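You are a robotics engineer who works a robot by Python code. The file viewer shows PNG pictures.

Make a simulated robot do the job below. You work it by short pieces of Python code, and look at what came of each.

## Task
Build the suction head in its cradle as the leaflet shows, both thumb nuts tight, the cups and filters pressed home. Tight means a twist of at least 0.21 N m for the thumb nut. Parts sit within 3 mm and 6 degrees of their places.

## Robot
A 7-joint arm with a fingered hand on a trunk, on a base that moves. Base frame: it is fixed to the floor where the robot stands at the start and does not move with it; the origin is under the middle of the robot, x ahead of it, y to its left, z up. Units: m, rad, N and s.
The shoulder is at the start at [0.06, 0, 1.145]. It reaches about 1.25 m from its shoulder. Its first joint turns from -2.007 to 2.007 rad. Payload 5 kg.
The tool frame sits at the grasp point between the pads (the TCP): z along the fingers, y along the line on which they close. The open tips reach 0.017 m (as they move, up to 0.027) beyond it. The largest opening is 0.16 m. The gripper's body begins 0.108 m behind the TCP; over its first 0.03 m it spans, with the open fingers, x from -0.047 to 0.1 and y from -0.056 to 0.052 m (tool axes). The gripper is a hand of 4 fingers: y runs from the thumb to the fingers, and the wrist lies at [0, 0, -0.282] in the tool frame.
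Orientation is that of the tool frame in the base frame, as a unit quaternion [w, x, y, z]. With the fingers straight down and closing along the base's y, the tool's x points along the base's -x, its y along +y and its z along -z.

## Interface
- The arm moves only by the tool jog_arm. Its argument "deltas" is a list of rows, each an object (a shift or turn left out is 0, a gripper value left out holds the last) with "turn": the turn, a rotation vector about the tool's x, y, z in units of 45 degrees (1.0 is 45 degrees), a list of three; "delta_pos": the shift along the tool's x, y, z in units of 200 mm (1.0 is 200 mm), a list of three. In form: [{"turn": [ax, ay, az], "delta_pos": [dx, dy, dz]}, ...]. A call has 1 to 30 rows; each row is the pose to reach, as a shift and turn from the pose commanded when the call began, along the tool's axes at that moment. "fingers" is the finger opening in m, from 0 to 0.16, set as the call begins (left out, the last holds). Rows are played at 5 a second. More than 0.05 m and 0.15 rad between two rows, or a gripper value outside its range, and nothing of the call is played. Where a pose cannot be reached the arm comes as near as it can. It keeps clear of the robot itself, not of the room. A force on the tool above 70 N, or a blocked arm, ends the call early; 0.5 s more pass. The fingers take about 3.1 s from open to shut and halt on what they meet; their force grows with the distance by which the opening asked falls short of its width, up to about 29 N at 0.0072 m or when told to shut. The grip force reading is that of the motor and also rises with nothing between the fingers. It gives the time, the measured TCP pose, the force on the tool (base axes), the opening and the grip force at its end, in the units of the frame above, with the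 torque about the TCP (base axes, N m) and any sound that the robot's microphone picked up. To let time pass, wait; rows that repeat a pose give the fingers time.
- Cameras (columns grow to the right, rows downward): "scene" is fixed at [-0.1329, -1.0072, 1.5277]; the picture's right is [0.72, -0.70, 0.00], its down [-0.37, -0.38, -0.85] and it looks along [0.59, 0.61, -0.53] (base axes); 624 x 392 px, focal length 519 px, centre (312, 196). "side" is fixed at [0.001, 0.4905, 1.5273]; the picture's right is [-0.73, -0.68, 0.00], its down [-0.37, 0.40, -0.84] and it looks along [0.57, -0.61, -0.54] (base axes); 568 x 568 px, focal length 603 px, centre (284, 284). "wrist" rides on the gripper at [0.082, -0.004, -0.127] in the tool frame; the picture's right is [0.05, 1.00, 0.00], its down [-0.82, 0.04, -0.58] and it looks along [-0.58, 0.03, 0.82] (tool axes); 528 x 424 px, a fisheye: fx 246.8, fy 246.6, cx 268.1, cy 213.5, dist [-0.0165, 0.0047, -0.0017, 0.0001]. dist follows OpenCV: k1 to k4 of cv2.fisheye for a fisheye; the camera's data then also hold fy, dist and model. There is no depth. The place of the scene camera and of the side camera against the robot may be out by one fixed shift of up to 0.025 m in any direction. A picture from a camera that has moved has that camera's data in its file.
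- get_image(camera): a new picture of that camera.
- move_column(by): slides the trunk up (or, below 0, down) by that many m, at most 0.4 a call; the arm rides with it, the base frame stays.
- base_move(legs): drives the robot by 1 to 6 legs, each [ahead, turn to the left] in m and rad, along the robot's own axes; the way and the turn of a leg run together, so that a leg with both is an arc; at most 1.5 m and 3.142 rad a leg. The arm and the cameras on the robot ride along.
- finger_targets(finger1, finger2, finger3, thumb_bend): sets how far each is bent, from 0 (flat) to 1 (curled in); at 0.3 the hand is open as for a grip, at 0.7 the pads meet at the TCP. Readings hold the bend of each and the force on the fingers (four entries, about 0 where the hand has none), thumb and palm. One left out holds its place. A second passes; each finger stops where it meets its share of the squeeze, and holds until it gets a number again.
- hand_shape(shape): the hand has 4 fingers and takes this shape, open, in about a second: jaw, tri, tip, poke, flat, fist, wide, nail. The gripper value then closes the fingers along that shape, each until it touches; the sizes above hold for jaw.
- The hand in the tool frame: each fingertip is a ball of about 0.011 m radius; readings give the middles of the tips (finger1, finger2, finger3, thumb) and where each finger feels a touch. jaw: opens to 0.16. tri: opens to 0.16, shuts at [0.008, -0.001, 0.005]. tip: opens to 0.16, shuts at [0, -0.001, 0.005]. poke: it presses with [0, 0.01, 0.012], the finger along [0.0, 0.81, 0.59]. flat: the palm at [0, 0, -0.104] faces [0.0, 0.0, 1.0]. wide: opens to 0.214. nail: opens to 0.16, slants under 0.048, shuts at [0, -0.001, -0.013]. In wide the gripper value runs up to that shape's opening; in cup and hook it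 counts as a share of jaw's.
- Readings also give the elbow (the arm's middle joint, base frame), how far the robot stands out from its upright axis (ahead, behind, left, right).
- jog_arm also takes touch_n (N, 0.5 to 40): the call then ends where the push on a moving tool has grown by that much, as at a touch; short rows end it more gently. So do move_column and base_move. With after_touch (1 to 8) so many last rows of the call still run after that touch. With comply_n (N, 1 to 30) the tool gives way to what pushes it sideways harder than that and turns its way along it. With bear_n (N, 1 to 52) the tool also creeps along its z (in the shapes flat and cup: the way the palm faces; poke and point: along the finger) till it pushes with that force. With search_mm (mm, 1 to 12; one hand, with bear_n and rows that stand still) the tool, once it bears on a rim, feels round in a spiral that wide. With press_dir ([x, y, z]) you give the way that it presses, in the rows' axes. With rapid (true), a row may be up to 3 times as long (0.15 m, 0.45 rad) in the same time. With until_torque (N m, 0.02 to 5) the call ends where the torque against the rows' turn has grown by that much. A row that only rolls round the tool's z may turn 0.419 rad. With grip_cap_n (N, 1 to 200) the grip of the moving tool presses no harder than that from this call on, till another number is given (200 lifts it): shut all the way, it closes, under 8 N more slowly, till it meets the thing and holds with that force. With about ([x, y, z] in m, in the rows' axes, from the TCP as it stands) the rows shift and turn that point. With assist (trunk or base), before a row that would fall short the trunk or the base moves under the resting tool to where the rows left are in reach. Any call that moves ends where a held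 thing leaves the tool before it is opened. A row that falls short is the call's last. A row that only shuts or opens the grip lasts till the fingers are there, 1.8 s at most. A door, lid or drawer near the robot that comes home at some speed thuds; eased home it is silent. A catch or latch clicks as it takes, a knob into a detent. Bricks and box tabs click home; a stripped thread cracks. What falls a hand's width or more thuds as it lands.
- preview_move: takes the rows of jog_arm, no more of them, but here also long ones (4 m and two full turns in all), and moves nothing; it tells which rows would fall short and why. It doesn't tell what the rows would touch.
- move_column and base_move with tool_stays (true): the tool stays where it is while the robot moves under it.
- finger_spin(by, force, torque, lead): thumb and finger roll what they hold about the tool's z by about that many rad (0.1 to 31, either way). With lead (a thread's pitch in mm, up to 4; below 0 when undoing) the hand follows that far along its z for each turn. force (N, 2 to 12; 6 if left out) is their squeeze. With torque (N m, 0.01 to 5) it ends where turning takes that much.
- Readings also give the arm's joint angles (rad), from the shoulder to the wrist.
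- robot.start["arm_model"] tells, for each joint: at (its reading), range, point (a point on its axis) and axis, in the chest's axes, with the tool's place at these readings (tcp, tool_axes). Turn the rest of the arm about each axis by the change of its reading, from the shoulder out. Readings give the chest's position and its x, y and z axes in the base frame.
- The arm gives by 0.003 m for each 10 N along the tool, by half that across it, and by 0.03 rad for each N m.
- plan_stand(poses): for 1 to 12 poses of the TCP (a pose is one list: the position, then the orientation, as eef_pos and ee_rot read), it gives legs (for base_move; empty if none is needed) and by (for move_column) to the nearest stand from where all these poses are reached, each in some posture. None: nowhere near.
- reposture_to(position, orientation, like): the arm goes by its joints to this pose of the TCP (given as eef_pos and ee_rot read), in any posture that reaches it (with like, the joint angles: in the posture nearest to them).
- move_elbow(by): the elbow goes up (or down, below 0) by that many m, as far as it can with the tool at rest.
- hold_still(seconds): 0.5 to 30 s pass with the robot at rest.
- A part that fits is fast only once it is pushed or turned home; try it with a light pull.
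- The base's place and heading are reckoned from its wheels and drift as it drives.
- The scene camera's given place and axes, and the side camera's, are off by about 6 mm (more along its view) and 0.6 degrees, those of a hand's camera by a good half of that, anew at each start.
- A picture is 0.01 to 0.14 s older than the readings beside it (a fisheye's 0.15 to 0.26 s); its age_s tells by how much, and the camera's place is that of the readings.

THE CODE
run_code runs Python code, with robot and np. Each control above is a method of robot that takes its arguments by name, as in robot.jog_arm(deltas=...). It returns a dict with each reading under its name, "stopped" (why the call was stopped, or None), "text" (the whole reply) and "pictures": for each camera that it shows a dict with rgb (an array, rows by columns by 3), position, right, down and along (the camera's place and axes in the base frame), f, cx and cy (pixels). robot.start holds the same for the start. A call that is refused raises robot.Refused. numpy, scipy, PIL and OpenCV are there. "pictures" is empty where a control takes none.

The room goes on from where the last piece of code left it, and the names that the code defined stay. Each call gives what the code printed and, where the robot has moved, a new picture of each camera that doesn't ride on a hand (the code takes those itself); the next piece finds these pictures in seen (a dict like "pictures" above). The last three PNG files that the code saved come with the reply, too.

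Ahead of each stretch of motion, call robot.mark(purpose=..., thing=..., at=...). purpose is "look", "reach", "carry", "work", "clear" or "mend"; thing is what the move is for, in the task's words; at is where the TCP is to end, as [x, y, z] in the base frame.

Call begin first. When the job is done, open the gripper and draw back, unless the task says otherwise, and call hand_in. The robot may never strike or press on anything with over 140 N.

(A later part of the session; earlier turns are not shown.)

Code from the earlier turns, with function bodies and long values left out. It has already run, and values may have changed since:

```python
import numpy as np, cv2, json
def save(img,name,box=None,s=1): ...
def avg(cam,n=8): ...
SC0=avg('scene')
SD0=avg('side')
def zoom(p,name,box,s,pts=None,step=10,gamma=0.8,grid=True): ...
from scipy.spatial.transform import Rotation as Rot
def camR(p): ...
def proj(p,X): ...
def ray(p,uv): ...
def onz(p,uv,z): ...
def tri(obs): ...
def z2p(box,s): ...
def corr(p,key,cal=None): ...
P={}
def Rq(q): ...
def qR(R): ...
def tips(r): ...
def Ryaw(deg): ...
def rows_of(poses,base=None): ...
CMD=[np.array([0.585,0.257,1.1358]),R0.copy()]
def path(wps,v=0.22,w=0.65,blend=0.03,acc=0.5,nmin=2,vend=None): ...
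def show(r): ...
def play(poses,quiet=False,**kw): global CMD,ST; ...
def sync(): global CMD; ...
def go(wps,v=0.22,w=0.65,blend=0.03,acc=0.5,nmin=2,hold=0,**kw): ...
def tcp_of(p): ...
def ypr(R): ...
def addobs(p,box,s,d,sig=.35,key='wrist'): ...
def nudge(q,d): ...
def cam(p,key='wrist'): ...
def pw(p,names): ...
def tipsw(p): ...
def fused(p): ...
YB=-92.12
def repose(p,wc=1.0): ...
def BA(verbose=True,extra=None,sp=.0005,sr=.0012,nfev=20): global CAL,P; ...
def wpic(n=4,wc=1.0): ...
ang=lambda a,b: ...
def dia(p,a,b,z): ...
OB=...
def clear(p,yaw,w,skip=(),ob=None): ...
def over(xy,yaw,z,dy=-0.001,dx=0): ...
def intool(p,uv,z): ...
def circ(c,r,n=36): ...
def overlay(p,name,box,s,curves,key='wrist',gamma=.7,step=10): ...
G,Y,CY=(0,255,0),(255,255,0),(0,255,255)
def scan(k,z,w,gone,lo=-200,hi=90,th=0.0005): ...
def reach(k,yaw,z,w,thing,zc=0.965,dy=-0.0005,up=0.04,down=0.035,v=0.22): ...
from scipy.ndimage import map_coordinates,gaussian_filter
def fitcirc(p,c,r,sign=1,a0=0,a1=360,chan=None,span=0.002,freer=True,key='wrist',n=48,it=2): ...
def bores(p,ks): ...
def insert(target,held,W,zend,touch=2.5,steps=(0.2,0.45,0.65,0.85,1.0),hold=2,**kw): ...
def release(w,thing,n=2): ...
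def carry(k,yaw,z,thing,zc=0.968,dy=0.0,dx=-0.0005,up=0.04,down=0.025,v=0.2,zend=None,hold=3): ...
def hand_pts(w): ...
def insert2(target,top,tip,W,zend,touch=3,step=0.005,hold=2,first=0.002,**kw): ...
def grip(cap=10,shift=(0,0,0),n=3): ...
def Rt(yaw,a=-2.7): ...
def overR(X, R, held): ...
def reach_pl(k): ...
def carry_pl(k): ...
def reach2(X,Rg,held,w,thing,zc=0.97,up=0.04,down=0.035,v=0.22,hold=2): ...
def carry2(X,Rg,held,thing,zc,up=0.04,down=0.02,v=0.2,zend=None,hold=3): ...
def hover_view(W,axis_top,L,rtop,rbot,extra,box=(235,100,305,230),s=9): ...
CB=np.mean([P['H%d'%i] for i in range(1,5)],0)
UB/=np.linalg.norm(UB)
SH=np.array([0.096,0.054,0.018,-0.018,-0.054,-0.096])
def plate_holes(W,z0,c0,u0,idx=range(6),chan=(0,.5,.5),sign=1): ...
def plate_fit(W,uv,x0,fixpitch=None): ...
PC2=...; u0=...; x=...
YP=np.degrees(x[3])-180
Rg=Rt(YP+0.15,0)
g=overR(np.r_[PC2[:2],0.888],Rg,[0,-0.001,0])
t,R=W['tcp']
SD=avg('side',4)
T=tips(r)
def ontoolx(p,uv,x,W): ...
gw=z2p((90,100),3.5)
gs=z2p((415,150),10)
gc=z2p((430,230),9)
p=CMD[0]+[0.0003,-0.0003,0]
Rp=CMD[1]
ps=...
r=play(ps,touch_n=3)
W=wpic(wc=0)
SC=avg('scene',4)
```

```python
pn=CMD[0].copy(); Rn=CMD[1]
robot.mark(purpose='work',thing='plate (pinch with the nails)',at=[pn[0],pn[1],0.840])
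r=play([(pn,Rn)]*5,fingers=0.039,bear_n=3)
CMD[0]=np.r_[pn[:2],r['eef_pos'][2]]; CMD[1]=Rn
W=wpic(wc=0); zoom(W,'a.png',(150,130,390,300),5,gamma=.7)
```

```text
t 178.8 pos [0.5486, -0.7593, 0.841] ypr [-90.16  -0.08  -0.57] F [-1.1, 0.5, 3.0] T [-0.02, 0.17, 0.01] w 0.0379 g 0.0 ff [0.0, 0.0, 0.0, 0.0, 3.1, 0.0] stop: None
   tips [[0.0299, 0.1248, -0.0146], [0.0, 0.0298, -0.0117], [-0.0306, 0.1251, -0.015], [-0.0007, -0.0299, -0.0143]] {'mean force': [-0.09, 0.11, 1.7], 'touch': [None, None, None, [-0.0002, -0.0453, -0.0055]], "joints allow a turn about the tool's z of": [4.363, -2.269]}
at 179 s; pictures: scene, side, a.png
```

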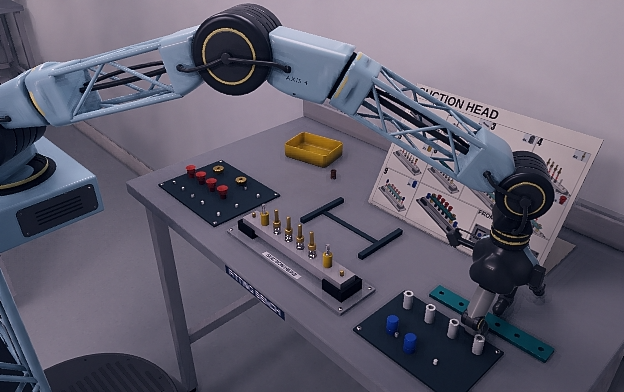

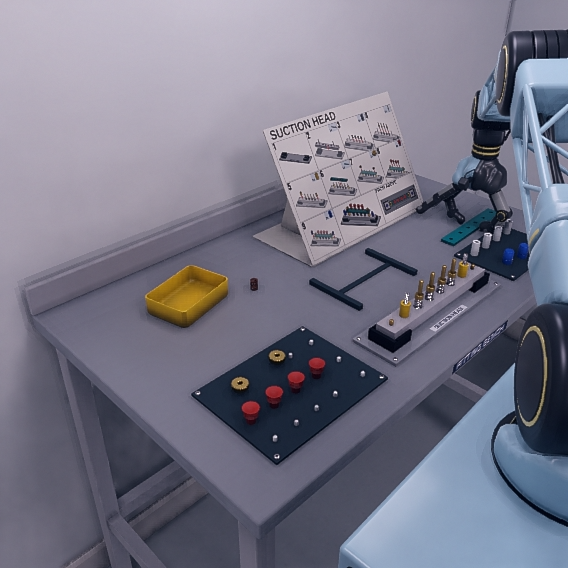

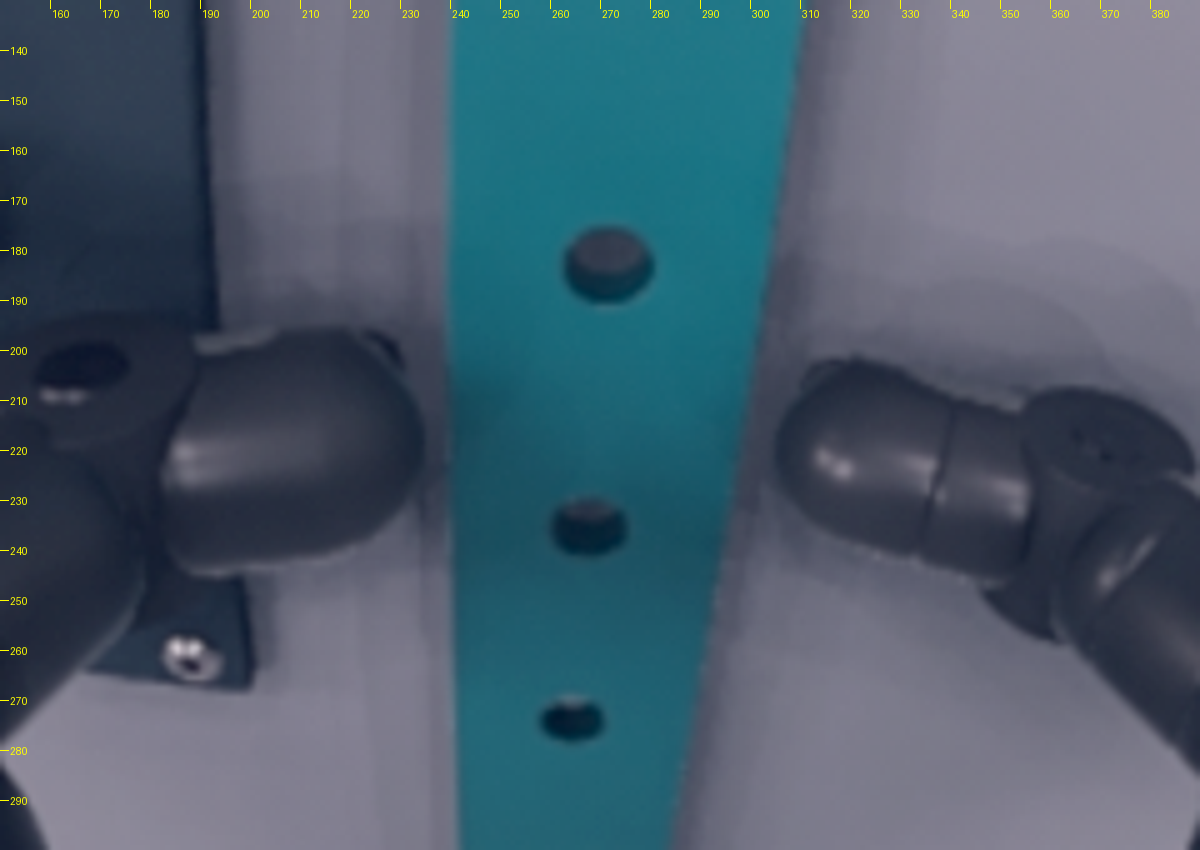

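```python
pn=CMD[0].copy(); Rn=CMD[1]
r=play([(pn,Rn)]*8,fingers=0.0,grip_cap_n=5,bear_n=3)
CMD[0]=np.r_[pn[:2],r['eef_pos'][2]]; CMD[1]=Rn
W=wpic(wc=0); zoom(W,'a.png',(150,130,390,300),5,gamma=.7); t,R=W['tcp']
uv=plate_holes(W,0.8513,PC2,u0,idx=range(6)); x,e=plate_fit(W,uv,np.r_[PC2,np.radians(YP+180),0]); print(x[:3],np.degrees(x[3:]),e,'in tool',R.T@(x[:3]-t))
SC=avg('scene',4); zoom(SC,'b.png',(440,260,560,350),9,gamma=.6)
```

```text
t 181.6 pos [0.5511, -0.7604, 0.8435] ypr [-90.16  -0.24   1.38] F [2.6, -0.2, 5.5] T [0.0, -0.67, -0.03] w 0.0252 g 5.4 ff [3.2, 3.6, 3.2, 0.1, 3.6, 0.1] stop: None
   tips [[0.0302, 0.1076, -0.0022], [0.0005, 0.021, -0.0122], [-0.0299, 0.1066, -0.0019], [-0.0002, -0.0269, -0.0141]] {'mean force': [2.79, 0.38, 5.06], 'touch': [[0.0306, 0.1077, 0.0059], [-0.0002, 0.0157, -0.0017], [-0.0297, 0.1066, 0.0073], [-0.0001, -0.0187, -0.0014]], "joints allow a turn about the tool's z of": [4.363, -2.269]}
[ 0.5486 -0.7588  0.8512] [89.0566 -0.0267] 1.1583610768426644 in tool [ 0.0017 -0.0022 -0.0072]
at 182 s; pictures: scene, side, a.png, b.png
```

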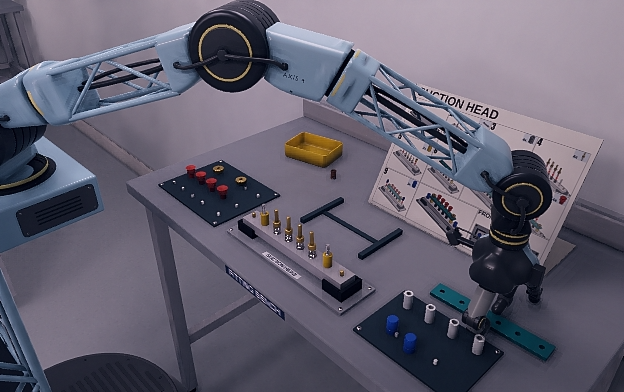

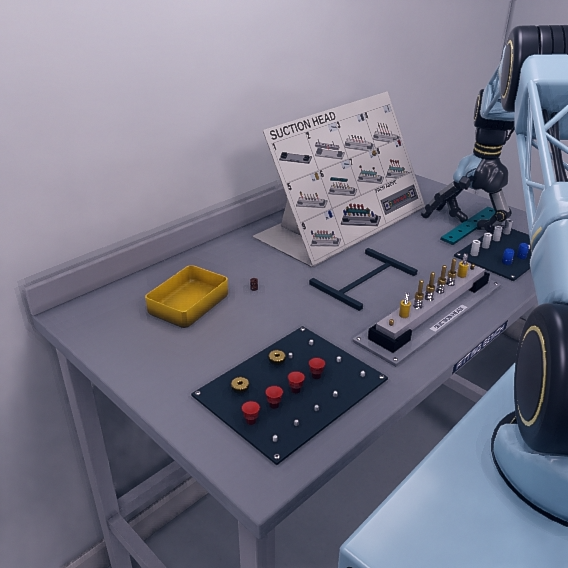

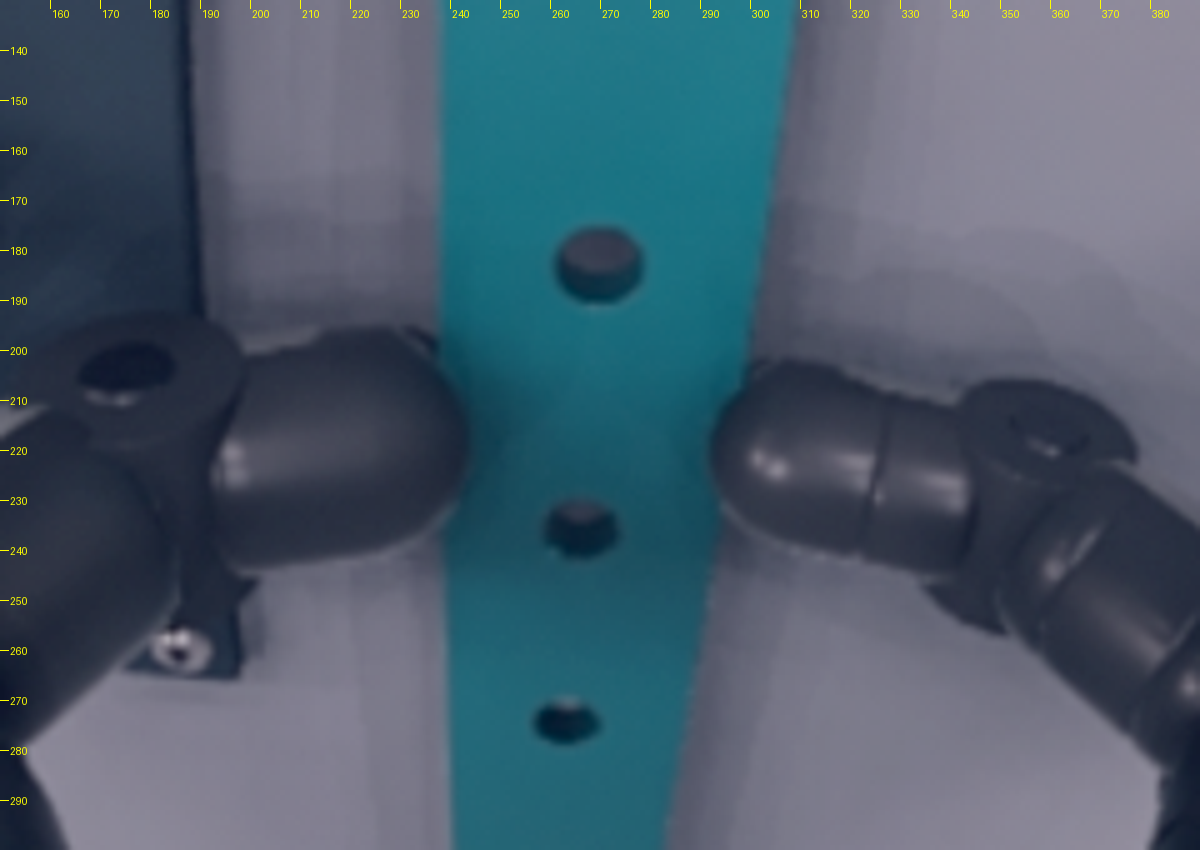

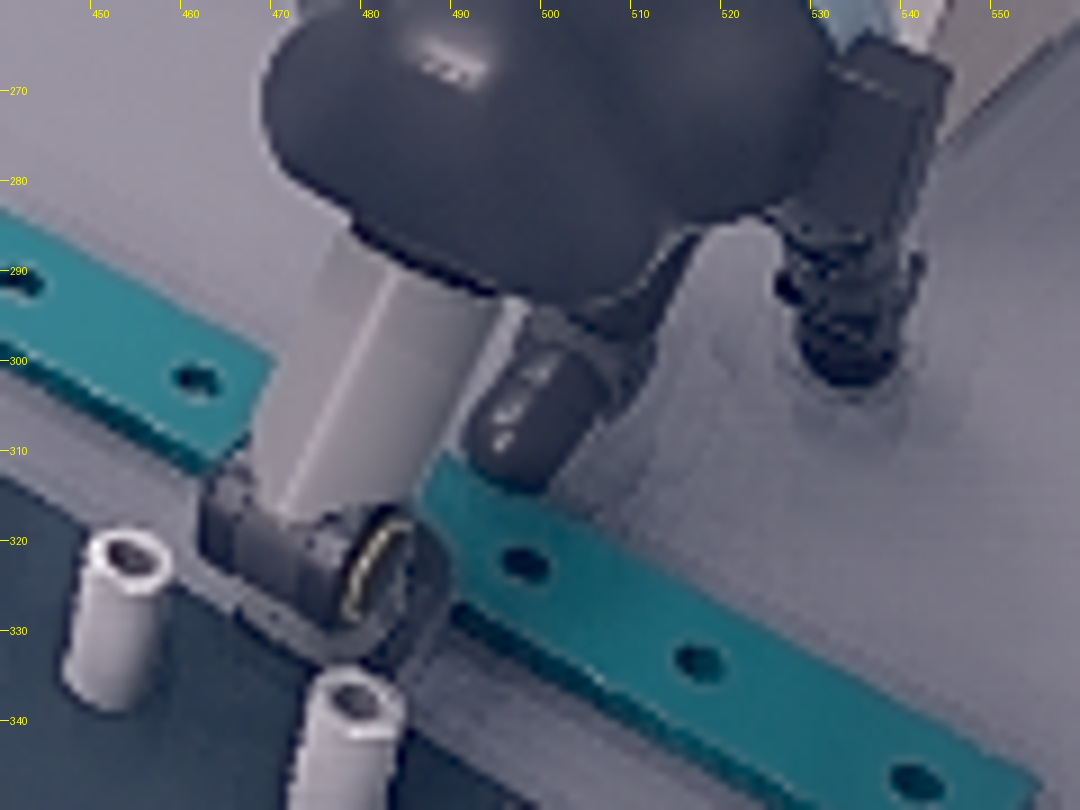

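```python
p=CMD[0].copy(); Rp=CMD[1]
robot.mark(purpose='carry',thing='plate onto the plungers and studs',at=[CB[0],CB[1],0.912])
ps=[(p+[0,0,d],Rp) for d in [0.001,0.003,0.007,0.013,0.021,0.029,0.036,0.041,0.044,0.045,0.045,0.045]]
r=play(ps,grip_cap_n=12)
W=wpic(wc=0.3); t,R=W['tcp']
def find_holes(W,c0,u0,idx=range(6),win=9):
    img=W['rgb'].astype(float); tl=gaussian_filter(img[...,1]-img[...,0],0.5); uv={}
    for i in idx:
        u=proj(cam(W),c0+SH[i]*u0)[0]
        for it in range(3):
            x0,y0=int(round(u[0]-win)),int(round(u[1]-win)); x0=max(x0,0);y0=max(y0,0); w=tl[y0:y0+2*win+1,x0:x0+2*win+1]; g=img[y0:y0+2*win+1,x0:x0+2*win+1,1]
            bg=np.percentile(g,80); m=((w<0.6*np.percentile(w,80))|(g<0.7*bg)).astype(float)
            if m.sum()<3: break
            yy,xx=np.mgrid[:m.shape[0],:m.shape[1]]; u=np.array([x0+.5+(m*xx).sum()/m.sum(),y0+.5+(m*yy).sum()/m.sum()])
        uv[i]=u
    return uv
c0=t+R@[0.0017,-0.001,-0.0072]
uv=find_holes(W,c0,u0,win=11); x,e=plate_fit(W,uv,np.r_[c0,np.radians(YP+180),0]); print(uv); print(x[:3],np.degrees(x[3:]),e,'in tool',R.T@(x[:3]-t))
zoom(W,'a.png',(200,0,340,320),4,pts=list(uv.values()),gamma=.7,step=20)
SC=avg('scene',4); zoom(SC,'b.png',(425,235,570,350),8,gamma=.6)
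```

```text
t 184.1 pos [0.5498, -0.7597, 0.8848] ypr [-90.08  -0.08   0.08] F [-0.1, 0.0, -1.4] T [-0.02, -0.01, -0.02] w 0.0242 g 12.8 ff [0.1, 10.6, 0.0, 0.0, 10.8, 0.0] stop: None
   tips [[0.0303, 0.0955, 0.0039], [0.0005, 0.021, -0.0122], [-0.0306, 0.0964, 0.0042], [0.0005, -0.0269, -0.0128]] {'mean force': [-0.09, 0.23, -1.06], 'touch': [None, [0.0, 0.0165, -0.0026], None, [-0.0004, -0.0183, -0.0013]], "joints allow a turn about the tool's z of": [4.363, -2.269]}
{0: array([281.84  ,  27.6857]), 1: array([275.0446, 115.5159]), 2: array([269.9267, 182.8534]), 3: array([266.4481, 235.2727]), 4: array([263.3539, 274.2079]), 5: array([261.5, 313.5])}
[ 0.5491 -0.7568  0.8963] [89.8044 -2.475 ] 1.2614442487485404 in tool [ 0.0018 -0.0011 -0.0108]
at 184 s; pictures: scene, side, a.png, b.png
```

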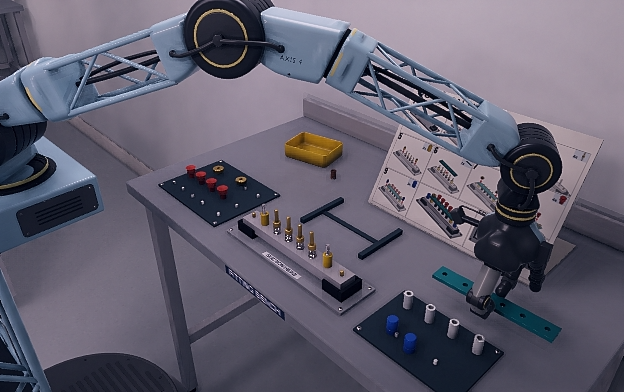

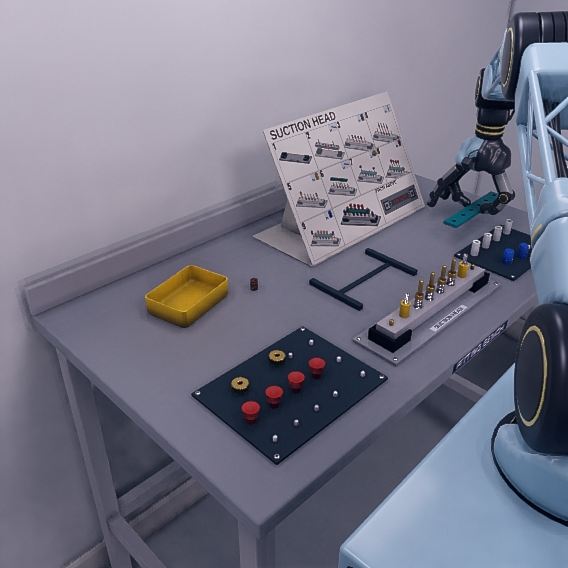

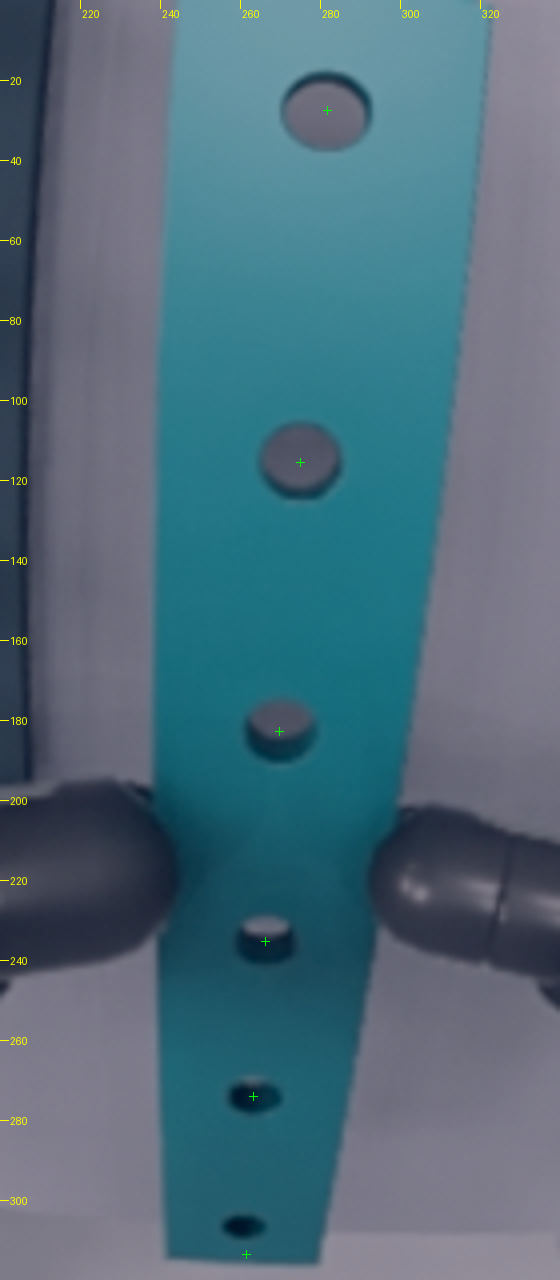

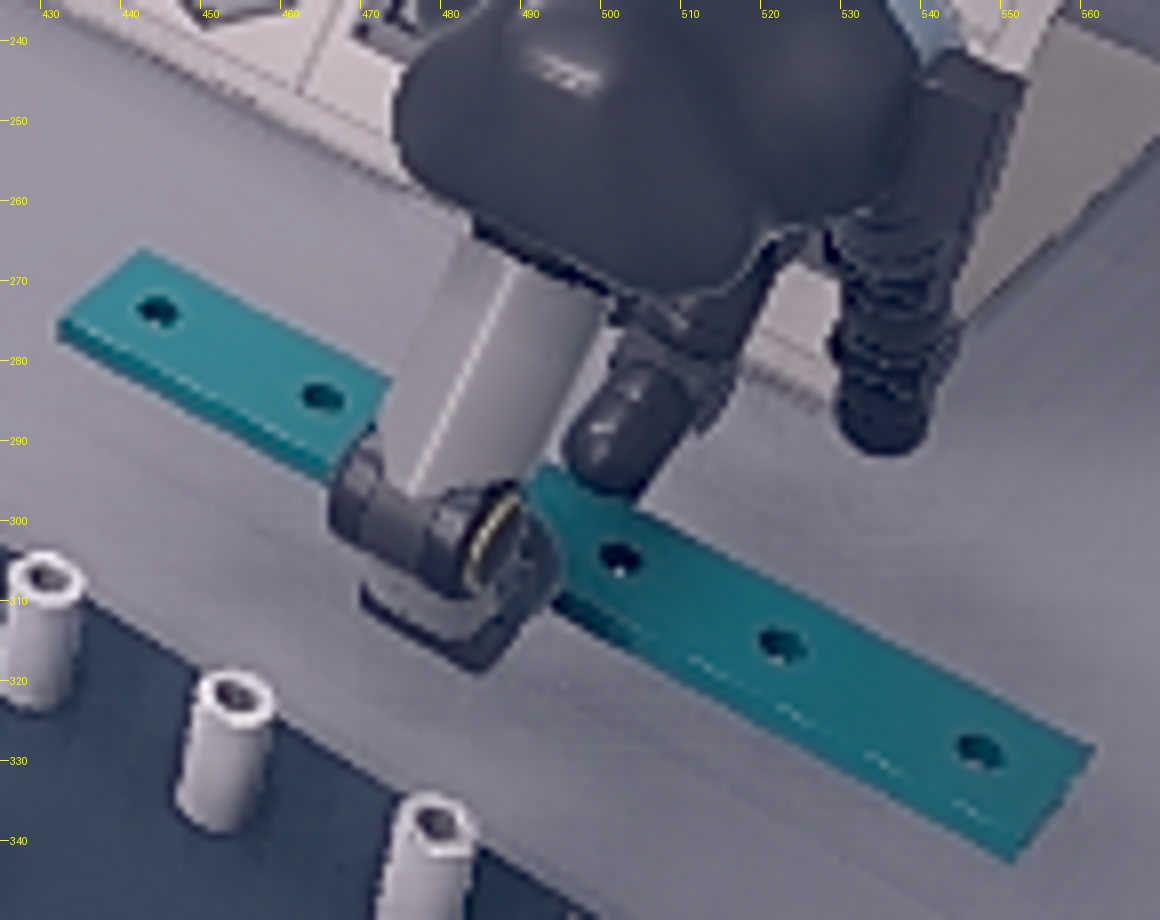

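```python
def plate_pose(W,c0,u0,idx=range(6)):
    x=np.r_[c0,np.arctan2(u0[1],u0[0]),np.arcsin(u0[2])]
    for it in range(2):
        u=np.array([np.cos(x[3])*np.cos(x[4]),np.sin(x[3])*np.cos(x[4]),np.sin(x[4])]); uv={}
        for i in idx:
            c,rr,e=fitcirc(W,x[:3]+SH[i]*u,0.0047,sign=0,chan=(0,.5,.5),it=2,span=0.0012); uv[i]=proj(cam(W),c)[0]
        x,e=plate_fit(W,uv,x)
    u=np.array([np.cos(x[3])*np.cos(x[4]),np.sin(x[3])*np.cos(x[4]),np.sin(x[4])]); t,R=W['tcp']
    print('plate',x[:3],np.degrees(x[3:]),'rms',round(e,2),'in tool',R.T@(x[:3]-t),R.T@u)
    return x[:3],u,uv
uv[5]=np.array([261.0,306.5]); x,e=plate_fit(W,uv,x); print(x[:3],np.degrees(x[3:]),e)
u=np.array([np.cos(x[3])*np.cos(x[4]),np.sin(x[3])*np.cos(x[4]),np.sin(x[4])])
c,u,uv=plate_pose(W,x[:3],u); hc=R.T@(c-t); hu=R.T@u
dR=Rot.align_vectors([np.r_[UB[:2],0]],[CMD[1]@hu])[0].as_matrix(); Rg=dR@CMD[1]; print(ypr(Rg))
g=overR(np.r_[CB[:2],0.9515],Rg,hc); p=CMD[0].copy(); print(g)
r=go([(np.r_[p[:2]+[-0.003,0.005],0.94],CMD[1]),(np.r_[p[:2]+[-0.025,0.07],0.965],Rg),(np.r_[g[:2]+[0.008,-0.025],0.965],Rg),(g+[0,0,0.008],Rg),(g,Rg)],v=0.16,acc=0.22,blend=0.03,hold=3)
W=wpic(); t,R=W['tcp']; c,u,uv=plate_pose(W,t+R@hc,R@hu)
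TOPS=[P['SL']]+[np.r_[P['H%d'%i][:2],0.9395] for i in range(1,5)]+[P['SR']]
overlay(W,'a.png',(215,0,335,320),4.2,[(circ(c+s*u,.0047,20),Y) for s in SH]+[(circ(q,.0037,14),G) for q in TOPS],step=20)
SC=avg('scene',4); SD=avg('side',4)
cur=[(circ(c+s*u,.0047,14),Y) for s in SH]+[(circ(q,.0037,12),G) for q in TOPS]
overlay(SC,'b.png',(245,180,350,275),11,cur,key='scene'); overlay(SD,'c.png',(385,235,490,320),11,cur,key='side')
```

```text
[ 0.549  -0.7571  0.8959] [89.801   0.0853] 0.11517682979523437
plate [ 0.5491 -0.7571  0.8958] [89.8636 -0.1692] rms 0.1 in tool [ 0.0016 -0.0011 -0.0103] [ 1.     -0.0001  0.0024]
[-92.218    0.1402   0.0026]
[ 0.431  -0.387   0.9416]
t 188.4 pos [0.4297, -0.3887, 0.9385] ypr [-92.11   0.08  -0.24] F [0.1, 0.1, -1.4] T [-0.03, -0.02, 0.01] w 0.0241 g 12.5 ff [0.0, 10.4, 0.1, 0.0, 10.4, 0.1] stop: None
   tips [[0.0303, 0.0955, 0.0039], [0.0005, 0.021, -0.0122], [-0.0306, 0.0964, 0.0042], [0.0005, -0.0269, -0.0128]] {'mean force': [0.09, 0.42, -0.52], 'touch': [None, [0.0002, 0.0156, -0.0016], None, [-0.0001, -0.0182, -0.0023]], "joints allow a turn about the tool's z of": [4.712, -3.316]}
plate [ 0.4294 -0.3861  0.9505] [87.8067  0.3961] rms 0.14 in tool [ 0.0019 -0.001  -0.0112] [ 1.      0.0004 -0.0062]
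at 188 s; pictures: scene, side, a.png, b.png, c.png
```

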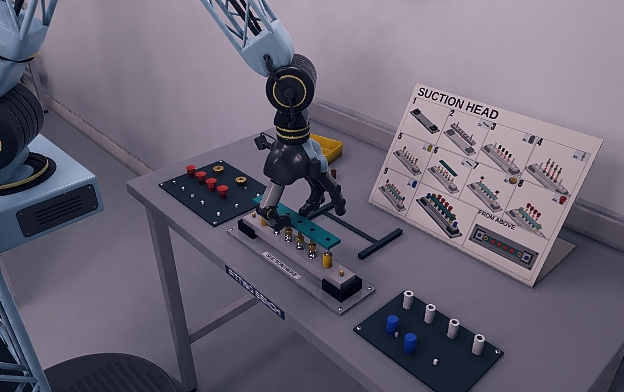

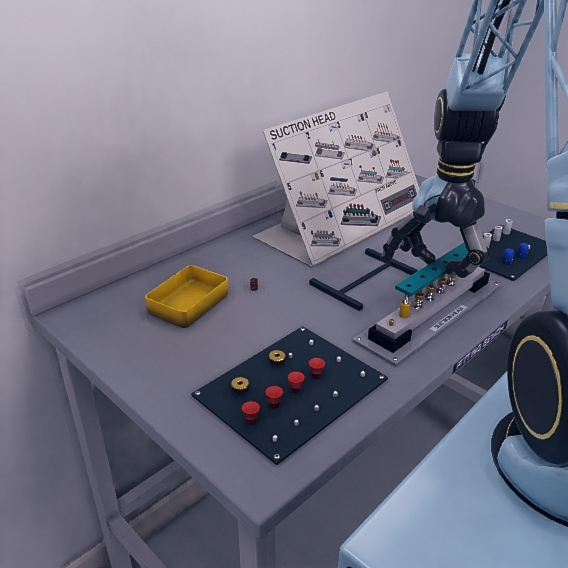

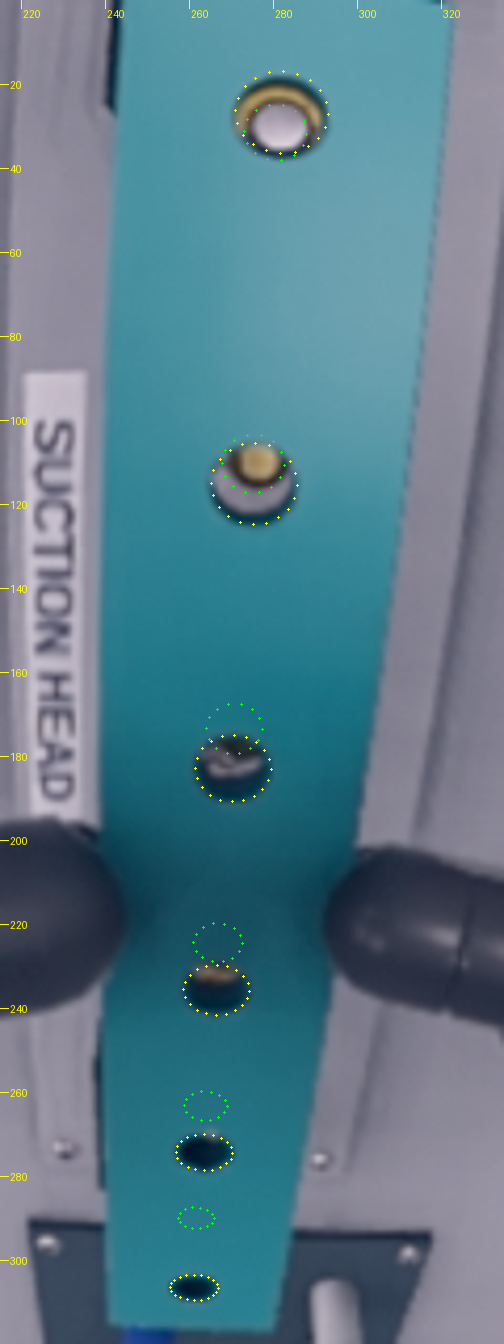

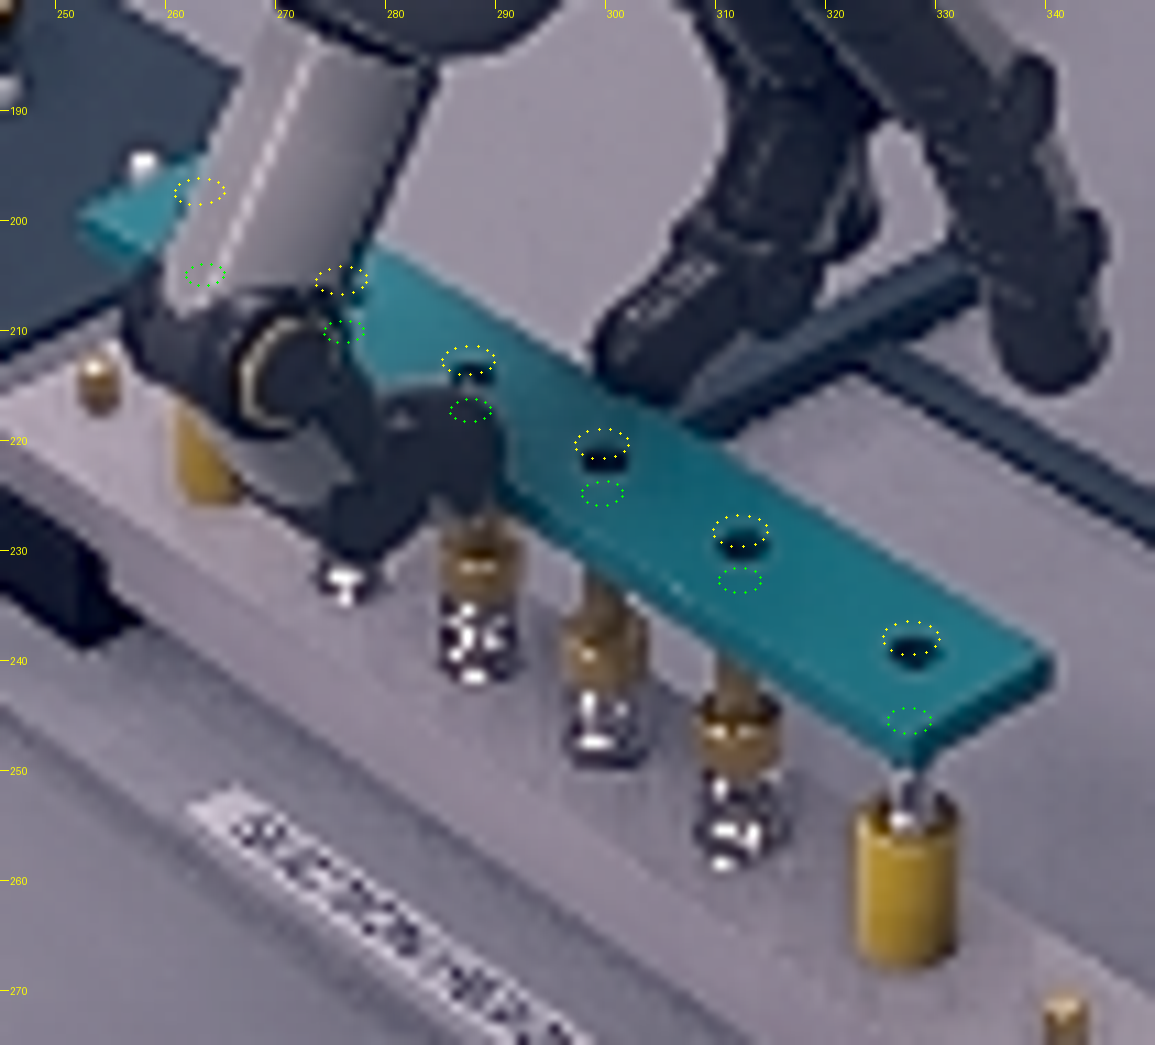

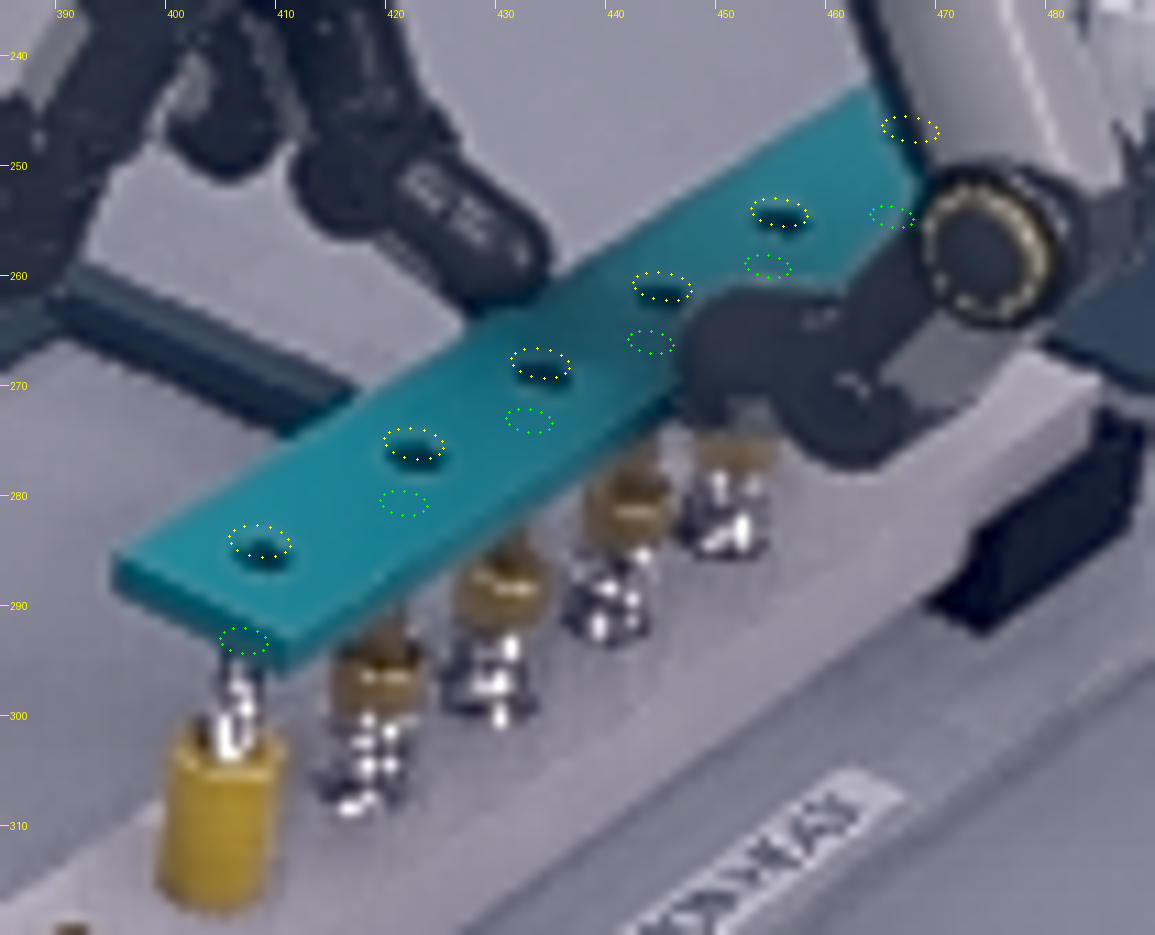

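```python
pr=pw(W,['cs_RF','cs_RB','rs_LF','rs_LB']); ob=np.array([(64,1147),(320,1160),(47,1243),(408,1253)])/4.2+[215,0]; print(ob-pr)
print([np.round((c+s*u-q)[:2]*1000,1) for s,q in zip(SH,TOPS)])
p=CMD[0]+[0.0002,0.0002,0]; Rp=CMD[1]
robot.mark(purpose='carry',thing='plate onto the plungers and studs',at=[p[0],p[1],p[2]-0.031])
ps=[(p-[0,0,d],Rp) for d in [0.001,0.002,0.003,0.004,0.005,0.0065,0.008,0.0095,0.011,0.0125,0.014,0.017,0.021,0.025,0.028,0.030,0.0315,0.033,0.0345]]
r=play(ps,touch_n=3)
if r['stopped']: CMD[0]=np.r_[p[:2],r['eef_pos'][2]]; CMD[1]=Rp
W=wpic(wc=0.3); t,R=W['tcp']; print(t)
zoom(W,'a.png',(215,0,335,320),4.2,step=20,gamma=.7)
SC=avg('scene',4); SD=avg('side',4)
zoom(SC,'b.png',(245,180,350,275),10,gamma=.7); zoom(SD,'c.png',(385,235,490,320),10,gamma=.7)
```

```text
[[-0.3377 -0.263 ]
 [-0.1975  0.3257]
 [-0.4975  0.5111]
 [-0.1393  0.1396]]
[array([-0.2, -0.2]), array([-0.2, -0.1]), array([-0.2, -0.2]), array([-0.2, -0.3]), array([-0.1, -0.3]), array([-0.1, -0.2])]
t 192.3 pos [0.4317, -0.3868, 0.9113] ypr [-92.11  -0.    -0.16] F [-0.3, 0.5, 0.5] T [0.03, -0.05, -0.03] w 0.0235 g 11.8 ff [0.1, 10.2, 0.0, 0.0, 10.8, 0.1] stop: stopped in row 17: the force on the tool changed by as much as was asked; the commanded pose now lies on the row's line, as far along as the tool got
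   tips [[0.0297, 0.0951, 0.005], [-0.0006, 0.022, -0.0108], [-0.0298, 0.0945, 0.0045], [0.0004, -0.0254, -0.0136]] {'touch': [None, [-0.0006, 0.0164, -0.0012], None, [-0.0001, -0.0177, -0.002]], "joints allow a turn about the tool's z of": [4.712, -3.316], 'stopped in row 17': "the force on the tool changed by as much as was asked; the commanded pose now lies on the row's line, as far along as the tool got"}
[ 0.4315 -0.3874  0.9112]
at 192 s; pictures: scene, side, a.png, b.png, c.png
```

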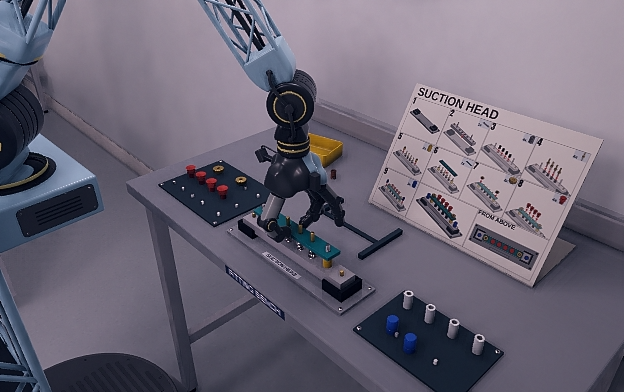

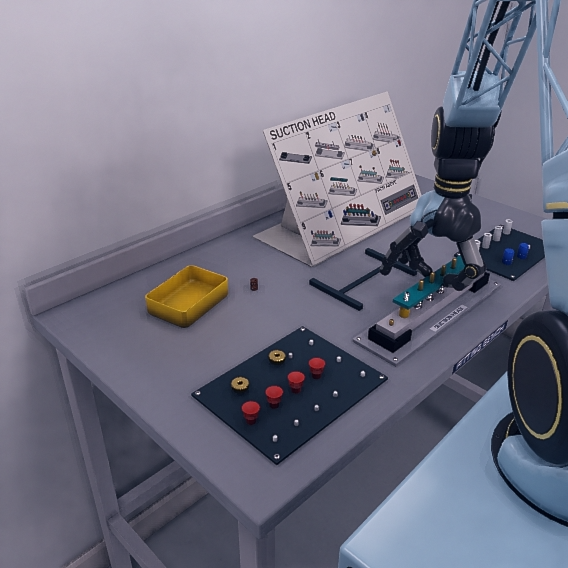

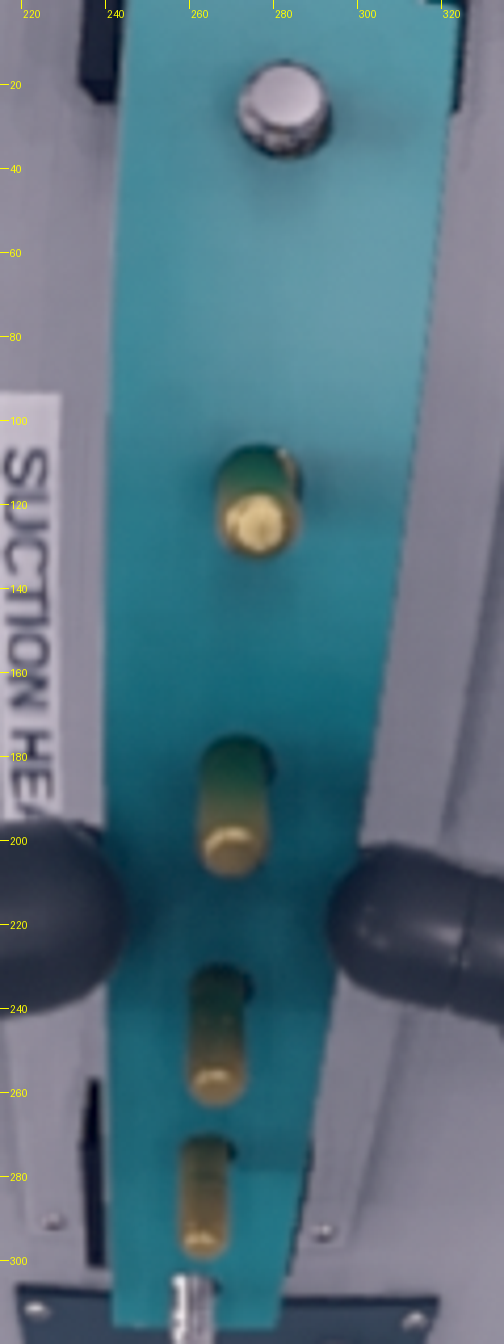

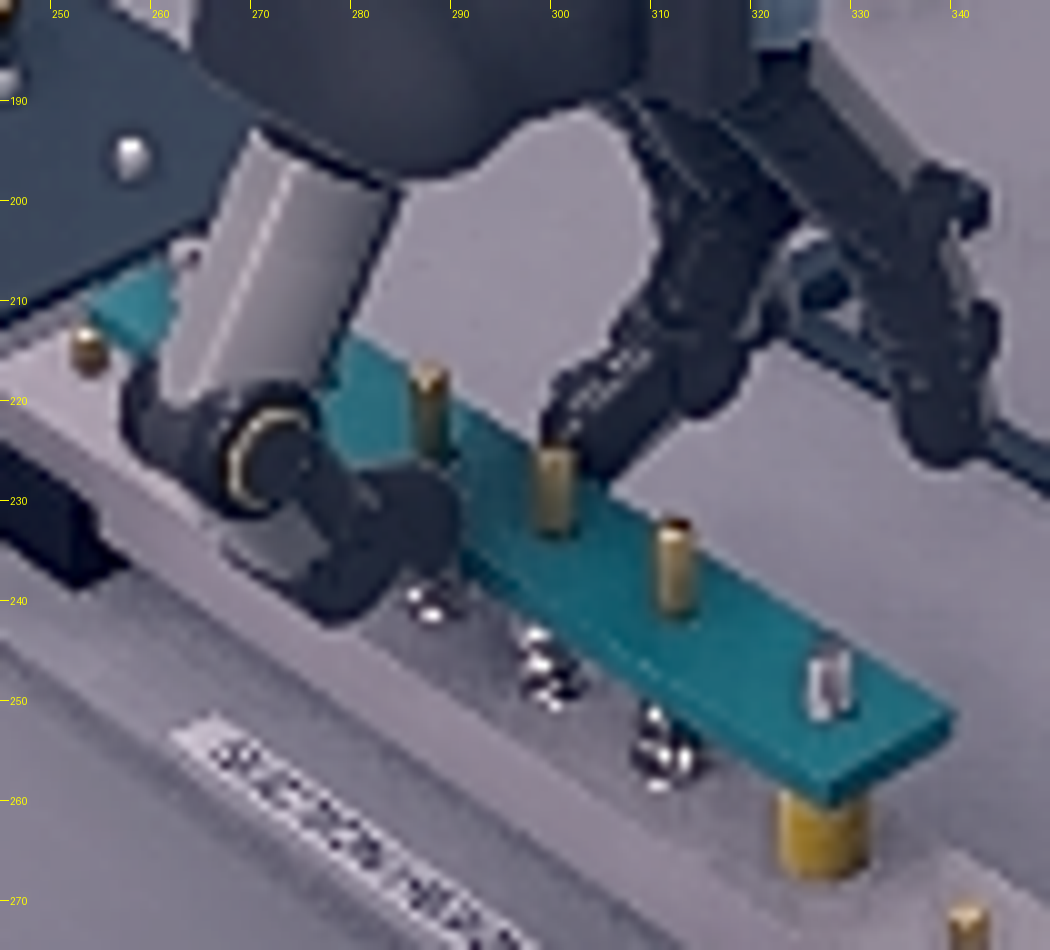

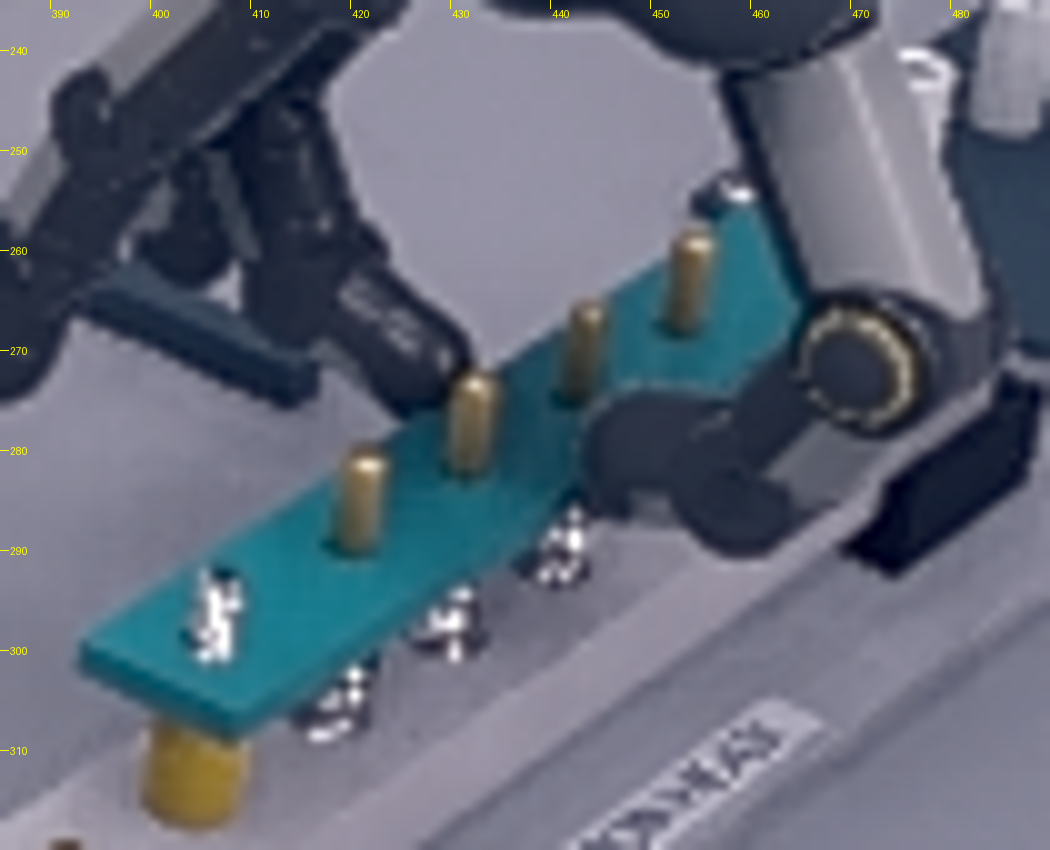

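```python
release(0.046,'plate',n=3)
p=CMD[0].copy()
r=go([(p+[0,0,0.045],Rt(YB,0)),((p[0]+0.012,p[1]+0.04,0.975),Rt(YB,0))],blend=0.02,acc=0.4,hold=2)
WA=wpic()
robot.mark(purpose='reach',thing='thumb nut',at=[P['nut2'][0],P['nut2'][1],0.867])
r=robot.hand_shape(shape='tip'); ST=r; show(r)
for k in('spr1','spr2','spr3','spr4','sp1','sp2'): OB['peg_'+k]=(P[k][:2].copy(),0.004,0.857)
_hp=hand_pts
def hand_pts(w):
    a=(w-0.028)/2
    return np.r_[_hp(w),[[x,0.023+a,0.0175,0.002] for x in(-.005,0,.005)],[[x,-0.031-a,0.0165,0.002] for x in(-.006,0,.006)]]
for k,g in(('nut2',[]),('nut1',['nut2'])): scan(k,0.868,0.038,g,lo=-150,hi=-30)
cur=[]
for k in('nut1','nut2'):
    c=P[k]; cur+=[(circ(c,.014,30),G),(circ(c-[0,0,.008],.014,30),CY),(circ(np.r_[c[:2],0.8475],.009,24),Y)]
overlay(SD0,'a.png',(222,342,295,400),14,cur,key='side',gamma=.5); overlay(SC0,'b.png',(205,158,255,192),20,cur,key='scene',gamma=.5)
zoom(WA,'c.png',(200,0,340,300),4.5,gamma=.7,step=20)
```

```text
t 196.3 pos [0.4424, -0.3488, 0.9752] ypr [-91.94  -0.    -0.16] F [0.4, 0.9, 1.1] T [-0.02, 0.0, 0.01] w 0.0476 g 0.0 ff [0.0, 0.0, 0.0, 0.0, 0.0, 0.0] stop: None
   tips [[0.03, 0.122, -0.013], [0.0005, 0.0329, -0.0114], [-0.0293, 0.1246, -0.015], [-0.0002, -0.0358, -0.0138]] {'mean force': [-0.2, -0.03, -0.03], "joints allow a turn about the tool's z of": [4.712, -3.316]}
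t 197.2 pos [0.4424, -0.3489, 0.9752] ypr [-91.94  -0.    -0.16] F [0.1, 0.8, 0.0] T [-0.03, -0.02, -0.02] w 0.1581 g 0.1 ff [0.0, 0.0, 0.1, 0.1, 0.0, 0.0] stop: None
   tips [[0.0303, 0.1245, -0.015], [-0.0002, 0.0871, 0.0065], [-0.0293, 0.1246, -0.015], [0.0007, -0.091, 0.0051]] {}
nut2 -150:3.9 -146:4.4 -142:5.2 -138:6.3 -134:7.6 -130:9.1 -126:10.7 -122:9.7 -118:9.0 -114:8.6 -110:8.7 -106:9.1 -102:9.9 -98:11.0 -94:11.6 -90:10.1 -86:8.9 -82:8.0 -78:7.5 -74:7.4 -70:7.7 -66:8.1 -62:6.4 -58:4.8 -54:3.1 -50:1.5
nut1 -150:14.3 -146:12.1 -142:10.1 -138:8.4 -134:7.0 -130:5.8 -126:5.1 -122:4.7 -118:4.7 -114:5.0 -110:5.8 -106:6.9 -102:5.5 -98:3.6 -94:2.0 -90:0.6 -66:0.8 -62:2.2 -58:3.9 -54:5.8 -50:8.0 -46:8.2 -42:6.6 -38:5.2 -34:4.0 -30:3.1
at 197 s; pictures: scene, side, a.png, b.png, c.png
```

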